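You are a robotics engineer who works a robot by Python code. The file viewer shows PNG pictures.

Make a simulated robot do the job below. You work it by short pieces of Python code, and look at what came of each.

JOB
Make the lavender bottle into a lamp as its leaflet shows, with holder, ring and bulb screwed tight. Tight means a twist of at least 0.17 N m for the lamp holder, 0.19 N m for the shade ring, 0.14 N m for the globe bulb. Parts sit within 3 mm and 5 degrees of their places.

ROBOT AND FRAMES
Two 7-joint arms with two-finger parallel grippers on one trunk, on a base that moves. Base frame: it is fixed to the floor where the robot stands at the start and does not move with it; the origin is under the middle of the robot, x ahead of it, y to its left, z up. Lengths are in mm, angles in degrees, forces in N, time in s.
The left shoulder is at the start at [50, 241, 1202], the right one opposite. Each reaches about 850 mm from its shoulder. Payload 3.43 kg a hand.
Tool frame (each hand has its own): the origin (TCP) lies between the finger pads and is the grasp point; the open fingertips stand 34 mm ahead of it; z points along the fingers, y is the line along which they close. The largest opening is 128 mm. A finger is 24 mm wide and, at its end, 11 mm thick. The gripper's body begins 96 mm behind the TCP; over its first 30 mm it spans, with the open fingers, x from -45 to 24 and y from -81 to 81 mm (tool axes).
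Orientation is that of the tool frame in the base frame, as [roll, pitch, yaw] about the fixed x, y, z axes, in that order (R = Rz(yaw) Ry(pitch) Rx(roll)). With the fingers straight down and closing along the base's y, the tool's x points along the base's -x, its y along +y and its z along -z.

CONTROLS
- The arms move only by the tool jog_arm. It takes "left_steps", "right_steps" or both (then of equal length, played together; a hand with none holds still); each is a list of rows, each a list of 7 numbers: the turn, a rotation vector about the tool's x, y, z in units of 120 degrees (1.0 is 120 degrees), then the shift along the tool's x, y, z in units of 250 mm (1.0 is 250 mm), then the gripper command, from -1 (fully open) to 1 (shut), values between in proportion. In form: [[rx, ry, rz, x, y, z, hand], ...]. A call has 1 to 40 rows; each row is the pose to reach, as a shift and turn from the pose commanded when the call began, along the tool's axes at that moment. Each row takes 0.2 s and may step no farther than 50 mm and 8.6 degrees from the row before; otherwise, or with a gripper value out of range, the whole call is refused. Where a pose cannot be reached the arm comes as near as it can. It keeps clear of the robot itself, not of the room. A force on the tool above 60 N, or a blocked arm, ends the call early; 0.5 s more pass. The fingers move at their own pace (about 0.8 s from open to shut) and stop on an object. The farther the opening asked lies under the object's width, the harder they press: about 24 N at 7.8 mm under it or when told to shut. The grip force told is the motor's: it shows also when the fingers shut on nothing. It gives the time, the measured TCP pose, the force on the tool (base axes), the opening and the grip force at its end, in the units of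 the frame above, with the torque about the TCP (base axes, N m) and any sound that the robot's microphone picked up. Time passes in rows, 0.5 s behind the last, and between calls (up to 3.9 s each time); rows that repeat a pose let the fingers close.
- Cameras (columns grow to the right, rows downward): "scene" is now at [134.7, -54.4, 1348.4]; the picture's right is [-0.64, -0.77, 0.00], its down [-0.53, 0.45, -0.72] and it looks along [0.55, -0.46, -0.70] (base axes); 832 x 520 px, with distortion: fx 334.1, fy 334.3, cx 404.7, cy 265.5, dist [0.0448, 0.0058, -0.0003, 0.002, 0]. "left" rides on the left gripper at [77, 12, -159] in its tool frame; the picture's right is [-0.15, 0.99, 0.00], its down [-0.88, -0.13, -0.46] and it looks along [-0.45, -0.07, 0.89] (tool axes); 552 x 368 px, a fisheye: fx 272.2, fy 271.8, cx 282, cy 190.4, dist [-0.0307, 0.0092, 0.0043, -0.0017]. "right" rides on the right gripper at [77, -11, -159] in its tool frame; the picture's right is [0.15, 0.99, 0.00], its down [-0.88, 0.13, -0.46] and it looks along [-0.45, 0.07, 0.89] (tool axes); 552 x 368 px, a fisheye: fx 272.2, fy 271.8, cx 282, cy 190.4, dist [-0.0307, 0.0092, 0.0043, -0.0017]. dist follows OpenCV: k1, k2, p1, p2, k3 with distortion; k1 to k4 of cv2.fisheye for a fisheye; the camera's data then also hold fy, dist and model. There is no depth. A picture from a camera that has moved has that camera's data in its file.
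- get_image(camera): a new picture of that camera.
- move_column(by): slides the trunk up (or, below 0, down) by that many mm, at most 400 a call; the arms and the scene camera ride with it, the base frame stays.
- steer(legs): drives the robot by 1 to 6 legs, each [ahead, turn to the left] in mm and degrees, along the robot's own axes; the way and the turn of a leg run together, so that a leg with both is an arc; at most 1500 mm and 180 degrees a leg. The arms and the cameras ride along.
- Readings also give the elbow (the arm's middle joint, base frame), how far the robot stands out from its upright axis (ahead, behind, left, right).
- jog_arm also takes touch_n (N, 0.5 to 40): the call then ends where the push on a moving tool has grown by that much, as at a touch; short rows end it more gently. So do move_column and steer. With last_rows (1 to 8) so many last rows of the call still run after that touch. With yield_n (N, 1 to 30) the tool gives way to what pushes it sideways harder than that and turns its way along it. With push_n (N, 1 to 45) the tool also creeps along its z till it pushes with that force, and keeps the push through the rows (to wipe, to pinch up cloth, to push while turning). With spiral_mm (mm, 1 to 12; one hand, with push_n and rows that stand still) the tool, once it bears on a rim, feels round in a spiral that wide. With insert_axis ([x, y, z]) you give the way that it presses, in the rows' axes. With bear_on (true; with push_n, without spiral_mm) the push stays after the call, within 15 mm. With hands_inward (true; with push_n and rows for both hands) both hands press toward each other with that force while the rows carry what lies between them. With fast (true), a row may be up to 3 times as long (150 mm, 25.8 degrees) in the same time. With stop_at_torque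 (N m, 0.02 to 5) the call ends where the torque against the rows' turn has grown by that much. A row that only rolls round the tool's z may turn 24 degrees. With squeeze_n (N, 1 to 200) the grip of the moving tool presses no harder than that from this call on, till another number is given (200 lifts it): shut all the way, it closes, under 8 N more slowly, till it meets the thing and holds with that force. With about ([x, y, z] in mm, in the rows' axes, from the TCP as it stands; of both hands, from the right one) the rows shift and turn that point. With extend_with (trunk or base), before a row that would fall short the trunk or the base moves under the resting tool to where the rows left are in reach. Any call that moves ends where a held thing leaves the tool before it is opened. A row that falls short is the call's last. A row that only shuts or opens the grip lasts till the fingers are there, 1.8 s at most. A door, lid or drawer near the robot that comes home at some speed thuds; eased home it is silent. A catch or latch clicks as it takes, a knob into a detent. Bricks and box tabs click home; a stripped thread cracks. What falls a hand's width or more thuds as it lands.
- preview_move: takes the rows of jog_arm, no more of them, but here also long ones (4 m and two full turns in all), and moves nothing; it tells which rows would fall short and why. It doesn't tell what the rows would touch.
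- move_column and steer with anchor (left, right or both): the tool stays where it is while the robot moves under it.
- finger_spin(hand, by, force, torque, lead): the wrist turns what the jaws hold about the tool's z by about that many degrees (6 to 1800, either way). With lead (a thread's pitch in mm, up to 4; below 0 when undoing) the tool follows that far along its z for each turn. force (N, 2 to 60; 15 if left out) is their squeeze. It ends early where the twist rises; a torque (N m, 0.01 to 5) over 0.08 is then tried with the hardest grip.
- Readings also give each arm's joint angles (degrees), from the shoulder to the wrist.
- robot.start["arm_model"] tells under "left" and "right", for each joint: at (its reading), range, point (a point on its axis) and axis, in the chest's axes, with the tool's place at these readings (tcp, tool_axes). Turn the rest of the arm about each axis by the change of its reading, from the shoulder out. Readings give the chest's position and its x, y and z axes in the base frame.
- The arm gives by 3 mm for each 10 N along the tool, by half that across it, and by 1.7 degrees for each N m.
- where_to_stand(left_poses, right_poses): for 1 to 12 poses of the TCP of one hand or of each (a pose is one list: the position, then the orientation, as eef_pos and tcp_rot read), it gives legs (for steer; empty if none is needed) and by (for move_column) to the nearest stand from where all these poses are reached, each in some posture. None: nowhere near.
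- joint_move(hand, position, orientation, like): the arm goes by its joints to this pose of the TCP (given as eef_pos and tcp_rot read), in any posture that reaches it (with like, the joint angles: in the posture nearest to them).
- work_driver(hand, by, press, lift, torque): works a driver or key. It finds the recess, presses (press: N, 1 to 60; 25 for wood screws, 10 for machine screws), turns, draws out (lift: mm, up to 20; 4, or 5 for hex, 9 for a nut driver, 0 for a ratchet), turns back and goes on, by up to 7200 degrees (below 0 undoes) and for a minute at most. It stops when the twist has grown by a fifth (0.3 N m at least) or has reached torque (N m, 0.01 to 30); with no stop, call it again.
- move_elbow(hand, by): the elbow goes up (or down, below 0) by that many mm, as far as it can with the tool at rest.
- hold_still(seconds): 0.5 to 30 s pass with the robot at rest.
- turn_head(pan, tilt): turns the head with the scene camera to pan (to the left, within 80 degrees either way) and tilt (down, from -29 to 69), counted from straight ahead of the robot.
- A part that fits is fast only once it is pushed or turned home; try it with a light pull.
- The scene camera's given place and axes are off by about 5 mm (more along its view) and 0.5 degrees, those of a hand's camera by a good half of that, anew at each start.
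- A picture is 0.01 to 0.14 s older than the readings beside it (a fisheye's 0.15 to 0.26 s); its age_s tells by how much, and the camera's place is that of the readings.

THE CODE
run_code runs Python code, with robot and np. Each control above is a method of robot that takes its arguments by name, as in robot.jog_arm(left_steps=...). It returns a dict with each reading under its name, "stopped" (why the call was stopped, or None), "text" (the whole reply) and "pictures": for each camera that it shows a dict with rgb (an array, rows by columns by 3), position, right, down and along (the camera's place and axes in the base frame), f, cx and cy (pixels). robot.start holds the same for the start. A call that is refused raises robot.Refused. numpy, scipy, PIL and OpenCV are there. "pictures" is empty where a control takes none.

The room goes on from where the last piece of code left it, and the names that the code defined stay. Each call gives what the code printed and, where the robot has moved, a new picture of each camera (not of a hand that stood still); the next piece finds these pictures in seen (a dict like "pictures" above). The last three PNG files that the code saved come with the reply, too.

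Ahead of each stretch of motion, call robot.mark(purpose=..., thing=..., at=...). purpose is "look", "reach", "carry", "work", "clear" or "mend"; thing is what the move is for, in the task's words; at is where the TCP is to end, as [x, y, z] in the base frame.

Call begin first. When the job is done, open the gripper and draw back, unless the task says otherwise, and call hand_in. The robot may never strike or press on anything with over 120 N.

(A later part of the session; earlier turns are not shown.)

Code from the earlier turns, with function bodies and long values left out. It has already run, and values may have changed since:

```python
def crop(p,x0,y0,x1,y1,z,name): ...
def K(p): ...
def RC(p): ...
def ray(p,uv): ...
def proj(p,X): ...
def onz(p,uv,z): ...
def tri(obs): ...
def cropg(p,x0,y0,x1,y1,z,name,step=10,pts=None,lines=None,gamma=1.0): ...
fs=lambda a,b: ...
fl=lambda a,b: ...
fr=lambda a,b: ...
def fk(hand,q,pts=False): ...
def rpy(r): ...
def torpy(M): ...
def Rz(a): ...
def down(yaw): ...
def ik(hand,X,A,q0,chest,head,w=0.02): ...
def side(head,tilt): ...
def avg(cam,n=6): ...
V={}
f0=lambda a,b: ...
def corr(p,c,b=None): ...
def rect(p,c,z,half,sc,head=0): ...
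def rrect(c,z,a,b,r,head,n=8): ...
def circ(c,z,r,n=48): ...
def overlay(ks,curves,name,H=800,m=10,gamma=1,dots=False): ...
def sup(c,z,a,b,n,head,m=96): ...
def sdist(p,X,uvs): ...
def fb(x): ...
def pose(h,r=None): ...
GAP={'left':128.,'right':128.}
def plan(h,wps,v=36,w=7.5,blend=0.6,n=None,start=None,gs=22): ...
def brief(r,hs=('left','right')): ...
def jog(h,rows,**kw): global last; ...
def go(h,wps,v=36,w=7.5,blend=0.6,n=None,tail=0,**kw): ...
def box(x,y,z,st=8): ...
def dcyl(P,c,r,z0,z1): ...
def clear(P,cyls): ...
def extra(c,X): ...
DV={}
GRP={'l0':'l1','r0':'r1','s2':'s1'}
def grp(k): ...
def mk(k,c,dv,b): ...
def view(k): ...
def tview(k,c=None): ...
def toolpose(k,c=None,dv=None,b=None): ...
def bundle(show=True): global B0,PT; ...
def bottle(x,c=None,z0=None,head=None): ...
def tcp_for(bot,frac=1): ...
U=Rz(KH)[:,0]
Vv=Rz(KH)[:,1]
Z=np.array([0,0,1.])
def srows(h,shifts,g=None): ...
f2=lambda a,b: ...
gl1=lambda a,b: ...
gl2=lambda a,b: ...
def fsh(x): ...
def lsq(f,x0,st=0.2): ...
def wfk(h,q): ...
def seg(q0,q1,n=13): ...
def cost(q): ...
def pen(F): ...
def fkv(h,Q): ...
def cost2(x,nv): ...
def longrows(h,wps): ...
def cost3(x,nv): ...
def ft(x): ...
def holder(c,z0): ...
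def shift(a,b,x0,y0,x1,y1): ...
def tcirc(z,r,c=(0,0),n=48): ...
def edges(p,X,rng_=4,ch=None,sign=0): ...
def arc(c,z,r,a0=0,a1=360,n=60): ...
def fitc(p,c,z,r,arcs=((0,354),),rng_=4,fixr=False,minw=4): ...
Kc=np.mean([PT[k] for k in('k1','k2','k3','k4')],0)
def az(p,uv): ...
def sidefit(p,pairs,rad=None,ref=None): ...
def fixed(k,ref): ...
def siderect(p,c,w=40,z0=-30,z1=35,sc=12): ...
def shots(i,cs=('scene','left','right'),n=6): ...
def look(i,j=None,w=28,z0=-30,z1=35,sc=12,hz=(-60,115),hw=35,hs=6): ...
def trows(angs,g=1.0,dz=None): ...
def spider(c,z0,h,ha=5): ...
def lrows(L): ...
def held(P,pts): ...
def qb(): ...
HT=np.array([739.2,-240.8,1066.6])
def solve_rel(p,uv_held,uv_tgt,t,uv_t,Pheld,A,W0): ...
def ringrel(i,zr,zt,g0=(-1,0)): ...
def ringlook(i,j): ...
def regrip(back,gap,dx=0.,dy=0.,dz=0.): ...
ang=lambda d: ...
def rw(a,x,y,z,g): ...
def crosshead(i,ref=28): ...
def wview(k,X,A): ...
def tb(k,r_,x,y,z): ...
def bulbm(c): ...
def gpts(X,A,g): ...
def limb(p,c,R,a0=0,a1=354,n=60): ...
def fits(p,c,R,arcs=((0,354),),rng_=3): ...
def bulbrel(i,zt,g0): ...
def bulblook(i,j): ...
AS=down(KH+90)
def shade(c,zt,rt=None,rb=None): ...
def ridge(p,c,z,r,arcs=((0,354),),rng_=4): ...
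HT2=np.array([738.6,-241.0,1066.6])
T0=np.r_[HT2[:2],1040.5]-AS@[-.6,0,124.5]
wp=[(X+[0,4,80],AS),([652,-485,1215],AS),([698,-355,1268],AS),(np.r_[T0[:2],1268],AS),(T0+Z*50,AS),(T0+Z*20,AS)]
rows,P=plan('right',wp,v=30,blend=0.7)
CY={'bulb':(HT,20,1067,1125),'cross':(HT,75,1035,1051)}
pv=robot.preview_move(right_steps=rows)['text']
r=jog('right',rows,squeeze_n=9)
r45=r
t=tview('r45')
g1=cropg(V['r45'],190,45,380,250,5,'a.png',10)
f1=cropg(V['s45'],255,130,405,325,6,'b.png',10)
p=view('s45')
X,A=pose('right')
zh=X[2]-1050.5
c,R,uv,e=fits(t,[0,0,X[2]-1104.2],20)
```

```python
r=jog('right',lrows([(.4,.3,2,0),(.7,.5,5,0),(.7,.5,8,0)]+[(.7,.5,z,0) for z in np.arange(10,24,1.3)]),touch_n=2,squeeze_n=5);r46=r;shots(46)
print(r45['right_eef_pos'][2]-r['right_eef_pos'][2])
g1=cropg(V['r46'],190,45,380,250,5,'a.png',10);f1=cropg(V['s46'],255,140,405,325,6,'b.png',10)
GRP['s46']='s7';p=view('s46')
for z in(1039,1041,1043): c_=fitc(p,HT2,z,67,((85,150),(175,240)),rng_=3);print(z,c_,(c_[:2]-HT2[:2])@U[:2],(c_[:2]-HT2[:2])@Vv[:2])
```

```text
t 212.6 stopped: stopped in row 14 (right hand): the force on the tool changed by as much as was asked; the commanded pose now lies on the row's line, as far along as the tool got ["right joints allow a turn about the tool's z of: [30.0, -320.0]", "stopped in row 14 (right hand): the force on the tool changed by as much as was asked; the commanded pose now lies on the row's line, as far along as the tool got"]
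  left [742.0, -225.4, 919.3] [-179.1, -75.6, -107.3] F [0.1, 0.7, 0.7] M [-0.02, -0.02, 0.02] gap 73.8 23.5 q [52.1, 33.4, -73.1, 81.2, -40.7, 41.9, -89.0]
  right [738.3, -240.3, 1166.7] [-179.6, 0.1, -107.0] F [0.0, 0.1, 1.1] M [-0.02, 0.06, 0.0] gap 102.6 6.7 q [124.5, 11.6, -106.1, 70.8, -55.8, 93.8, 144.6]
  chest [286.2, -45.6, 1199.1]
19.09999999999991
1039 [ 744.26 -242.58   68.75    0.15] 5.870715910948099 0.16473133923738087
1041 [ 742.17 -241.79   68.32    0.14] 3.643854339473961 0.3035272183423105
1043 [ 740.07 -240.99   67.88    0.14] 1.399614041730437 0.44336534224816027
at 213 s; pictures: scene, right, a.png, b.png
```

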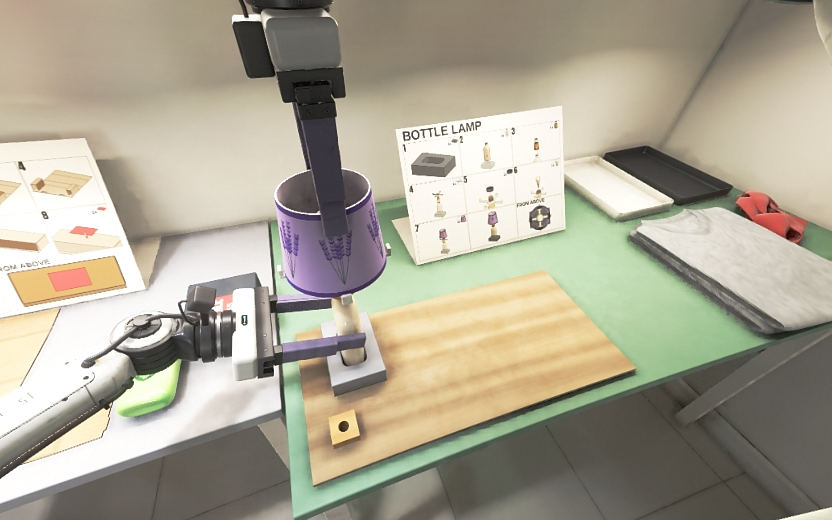

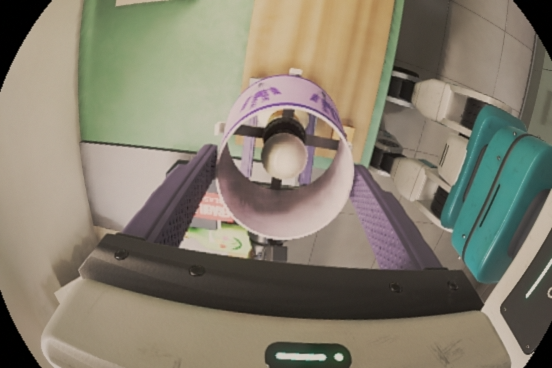

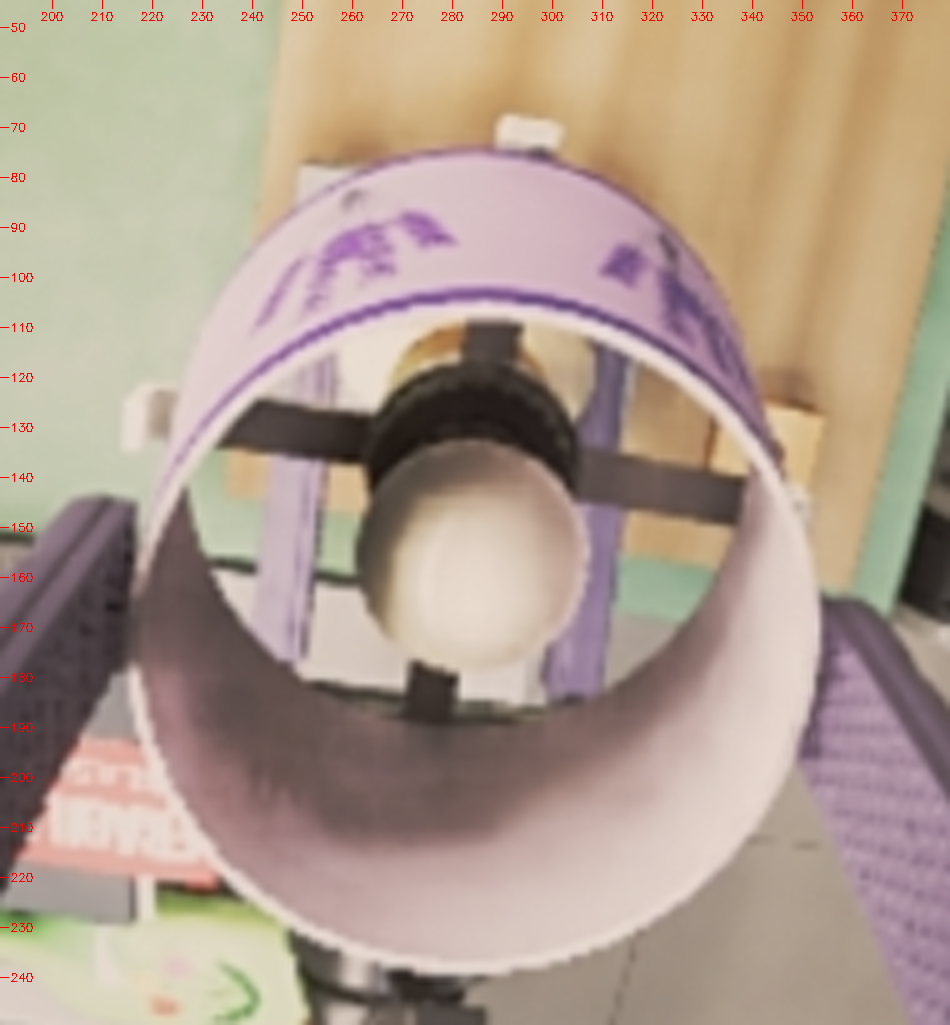

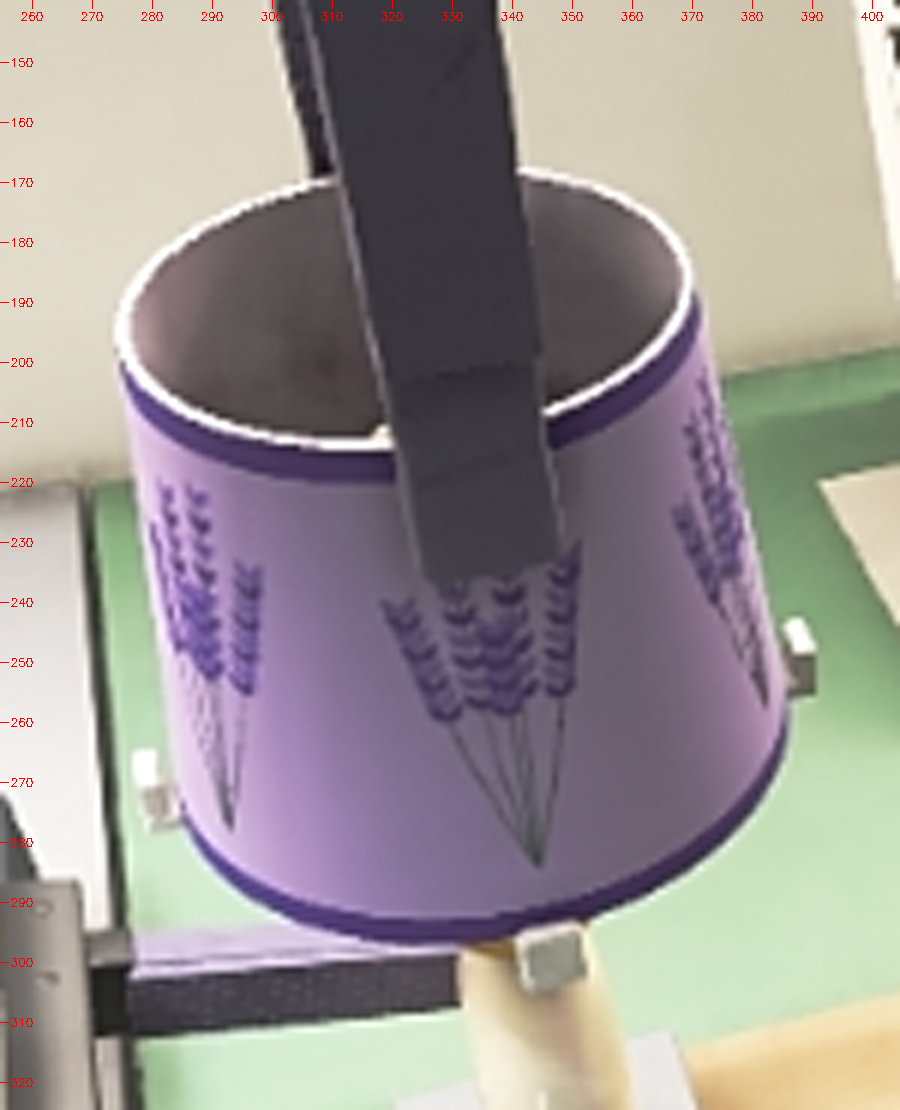

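```python
X,A=pose('right')
robot.mark(purpose="clear",thing="lamp shade",at=list(map(float,X+Z*55)))
r=jog('right',lrows([(0,0,0,128),(0,0,-5,128),(0,0,-22,128),(0,0,-44,128),(0,0,-55,128)]));r47=r;shots(47)
g1=cropg(V['r47'],200,45,370,225,5.5,'a.png',10);f1=cropg(V['s47'],255,140,405,325,6,'b.png',10)
GRP['s47']='s7';p=view('s47')
for z in(1039,1041,1043): c_=fitc(p,HT2,z,67,((85,150),(175,240)),rng_=3);print(z,c_,(c_[:2]-HT2[:2])@U[:2],(c_[:2]-HT2[:2])@Vv[:2])
c_=ridge(p,HT2,1151,51.2);print(c_,(c_[:2]-HT2[:2])@U[:2],(c_[:2]-HT2[:2])@Vv[:2])
t=tview('r47');X,A=pose('right');print('rim',ridge(t,(0,0),X[2]-1151,51.2));c,R,uv,e=fits(t,[0,0,X[2]-1104.2],20);print('globe',onz(t,uv,X[2]-1104.2),R,e)
```

```text
t 214.3 stopped: None ["right joints allow a turn about the tool's z of: [50.0, -320.0]"]
  left [742.0, -225.5, 919.3] [-179.1, -75.5, -107.3] F [-0.1, 0.2, -0.1] M [-0.03, -0.03, 0.02] gap 73.8 23.5 q [52.1, 33.4, -73.2, 81.3, -40.7, 41.8, -89.0]
  right [736.7, -242.2, 1222.0] [-179.6, 0.1, -107.0] F [0.9, 0.2, -0.1] M [0.0, -0.01, 0.06] gap 127.6 0.1 q [127.9, 8.6, -104.0, 61.6, -53.7, 101.3, 141.1]
  chest [286.2, -45.6, 1199.1]
1039 [ 739.25 -241.26   67.28    0.14] 0.6970637878378104 -0.05896564619914382
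1041 [ 737.13 -240.47   66.81    0.15] -1.5571053444695555 0.07256684531694729
1043 [ 735.07 -239.68   66.39    0.15] -3.7582941025616803 0.21547525474562446
[ 736.95 -240.46   50.95    0.18] -1.7313389349113855 0.029276441332839562
rim [-1.1  -0.56 51.28  0.22]
globe [ -0.62   0.16 117.8 ] 20.21423998823926 0.18202196437049523
at 214 s; pictures: scene, right, a.png, b.png
```

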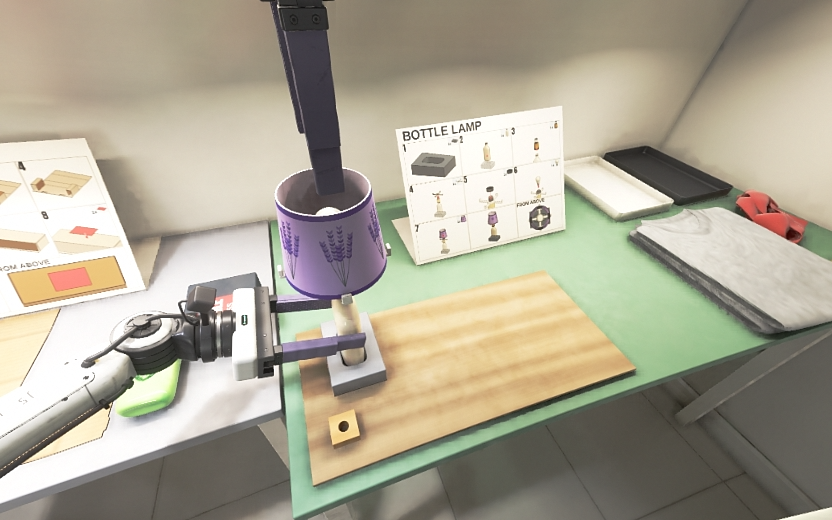

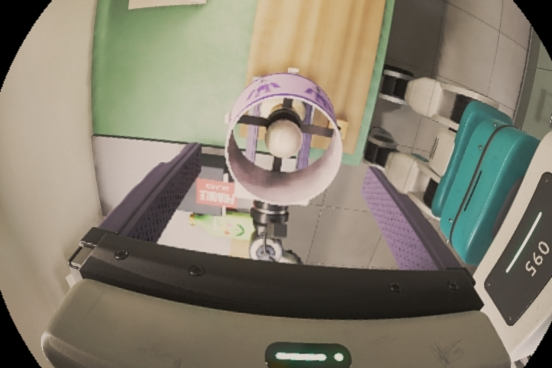

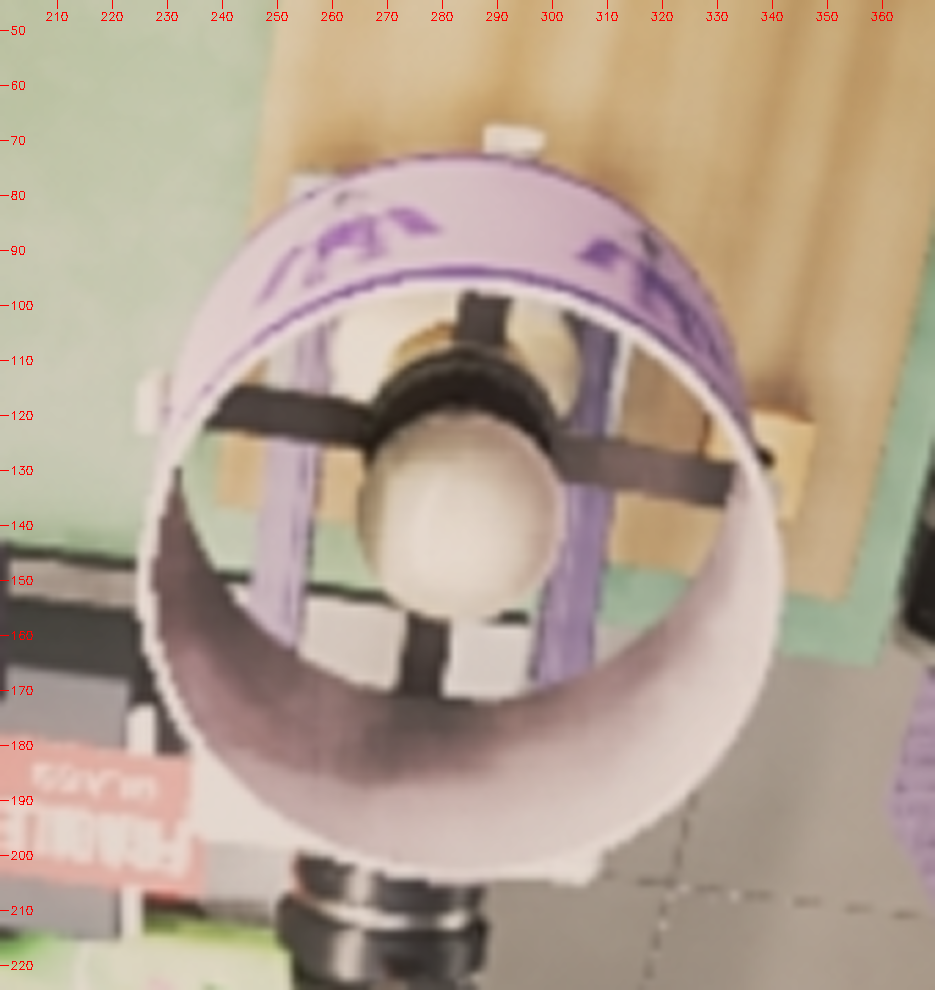

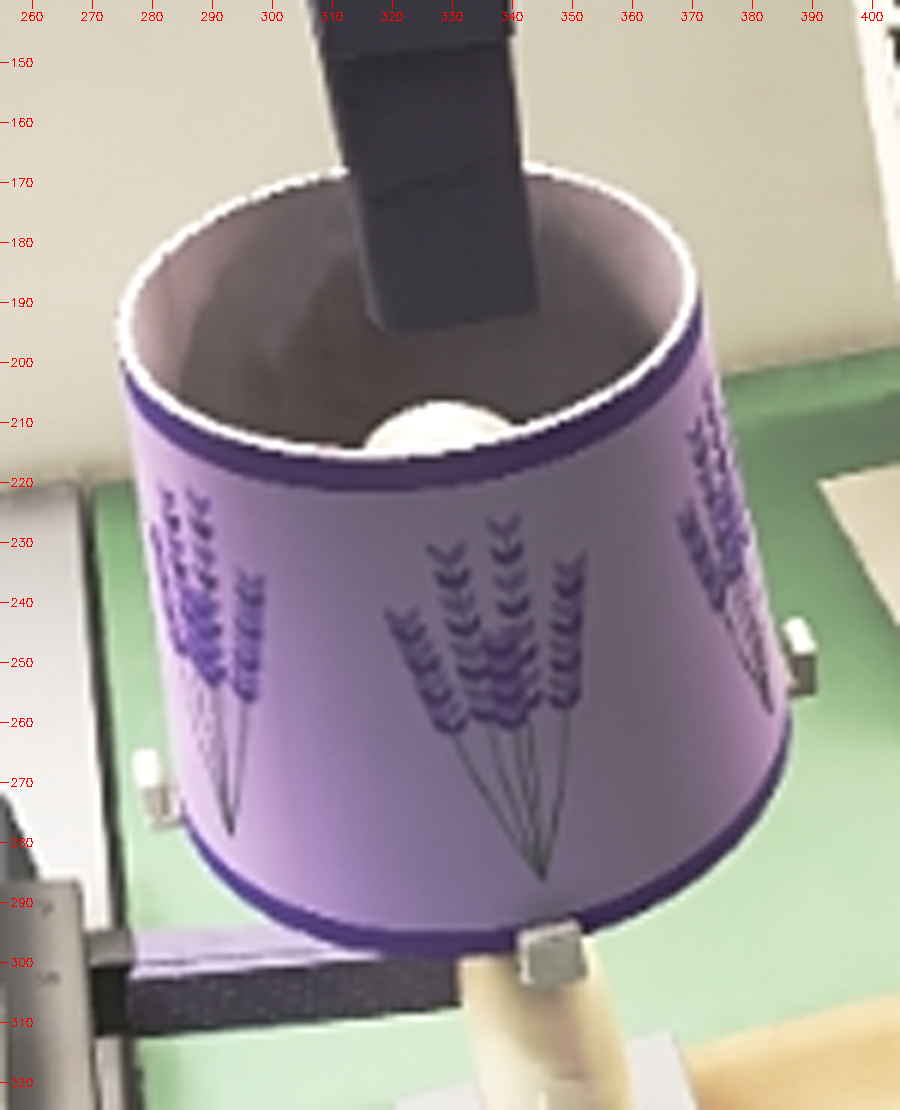

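```python
Xl,Al=pose('left');Xr,Ar=pose('right')
GAP['left']=112;rl,Pl=plan('left',[(Xl-115*Al[:,2],Al,128)],n=9)
rr_,Pr=plan('right',[([625,-445,1222],Ar,128)],n=9)
rl=[[0.]*6+[1-112/64]]+rl;rr_=[[0.]*6+[-1.]]+rr_
print(clear(Pl,{'shade':(HT2,75,1035,1152)}),clear(Pr,{'shade':(HT2,55,1035,1152)}))
pv=robot.preview_move(left_steps=rl,right_steps=rr_)['text'];print(pv);assert 'every row' in pv
robot.mark(purpose="clear",thing="lavender bottle lamp",at=list(map(float,Pl[-1][0])))
r=robot.jog_arm(left_steps=rl,right_steps=rr_);last=r;r48=r;brief(r);shots(48)
GRP['s48']='s7';p=view('s48')
print('base',shift('s47','s48',322,368,395,400),'shade',shift('s47','s48',275,225,392,300),'base vs start',shift('s1','s48',326,376,392,398),'board vs start',shift('s1','s48',300,460,345,500))
f1=cropg(V['s48'],250,150,430,460,3.6,'b.png',20,pts=proj(p,np.vstack([circ(Kc,1041,67,72),circ(Kc,1151,52,72)])))
DV['l48']=DV['l10'].copy()
g1=cropg(V['l48'],170,0,380,250,4,'a.png',20,pts=proj(view('l48'),np.array([np.r_[Kc[:2],z] for z in range(840,1090,10)]+[PT[k] for k in('k1','k2','k3','k4')])))
```

```text
{'shade': np.float64(60.2)} {'shade': np.float64(36.8)}
every row is in reach
t 217.6 stopped: None ["left joints allow a turn about the tool's z of: [90.0, -310.0]", "right joints allow a turn about the tool's z of: [50.0, -300.0]"]
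  left [774.7, -119.9, 948.1] [-178.5, -75.4, -108.0] F [-0.4, -1.0, 1.0] M [-0.02, 0.0, 0.01] gap 127.0 0.0 q [50.7, 47.6, -66.9, 84.8, -36.1, 53.5, -91.4]
  right [625.6, -443.9, 1221.3] [-179.6, 0.1, -107.0] F [-0.4, -0.8, -0.3] M [0.0, 0.03, -0.01] gap 127.6 0.1 q [135.1, 45.1, -107.9, 86.2, -59.8, 106.8, 129.7]
  chest [286.2, -45.6, 1198.9]
base [ 0.27 -0.16] shade [-0.09 -0.21] base vs start [ 3.09 -1.61] board vs start [-0.02 -0.95]
at 218 s; pictures: scene, right, left, b.png, a.png
```

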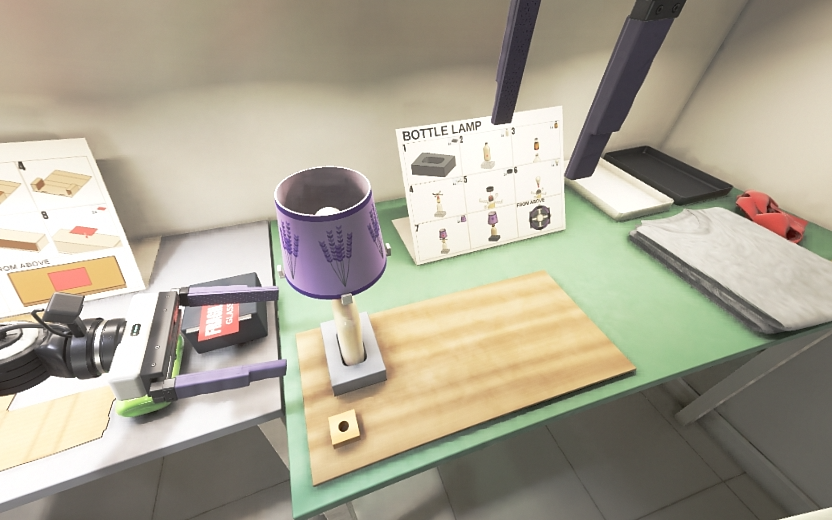

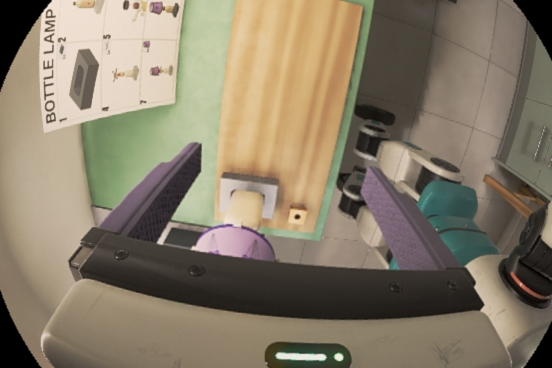

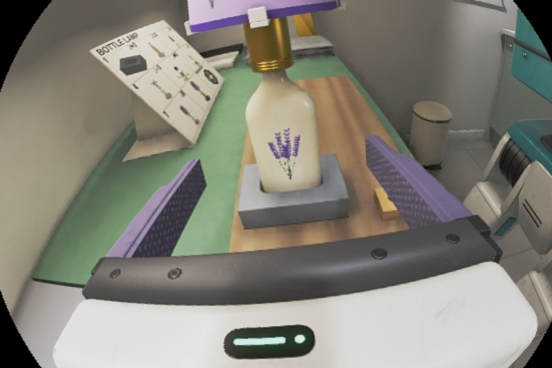

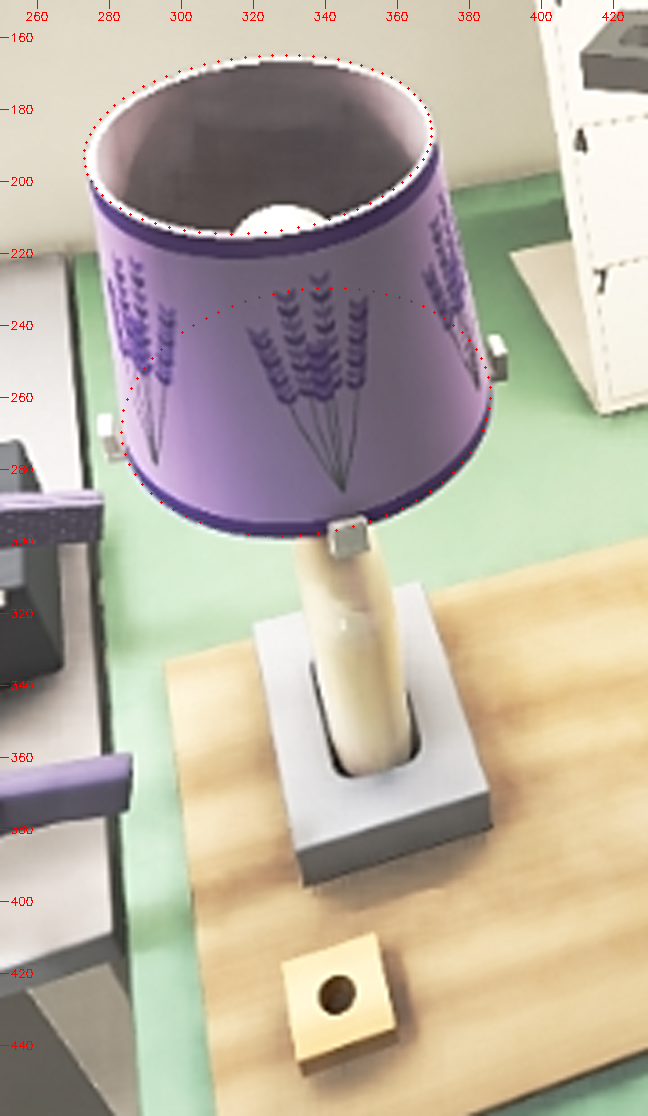

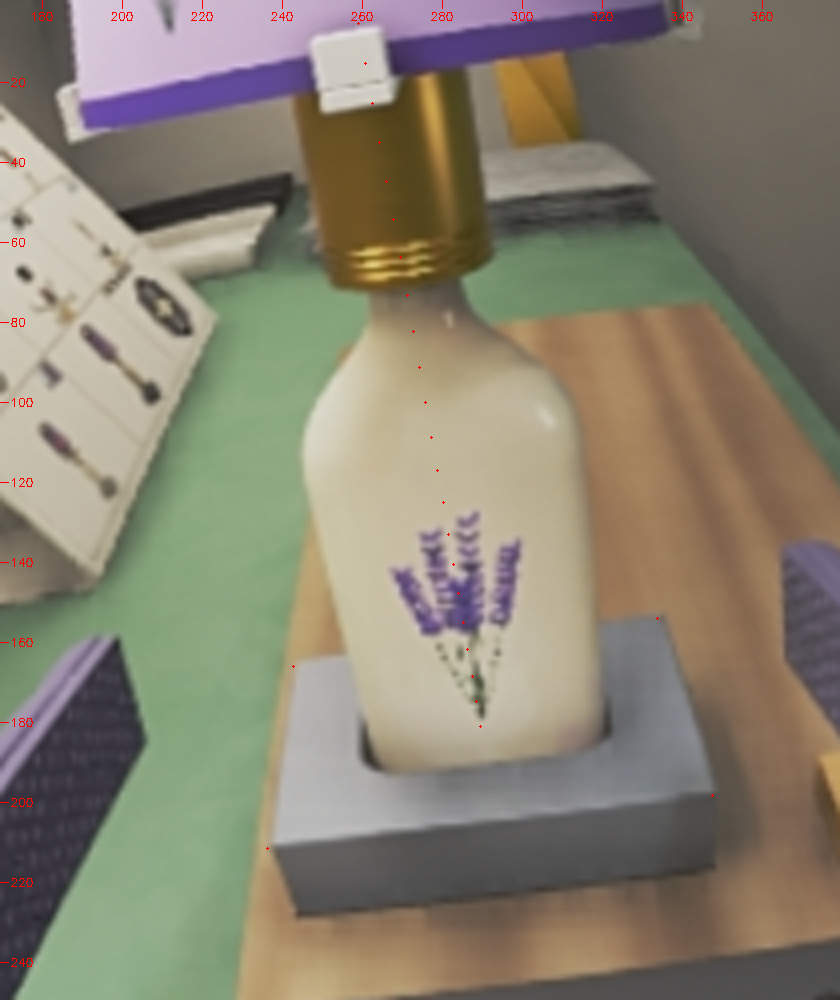

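Request:
hand_in()

```text
Handed in.
```

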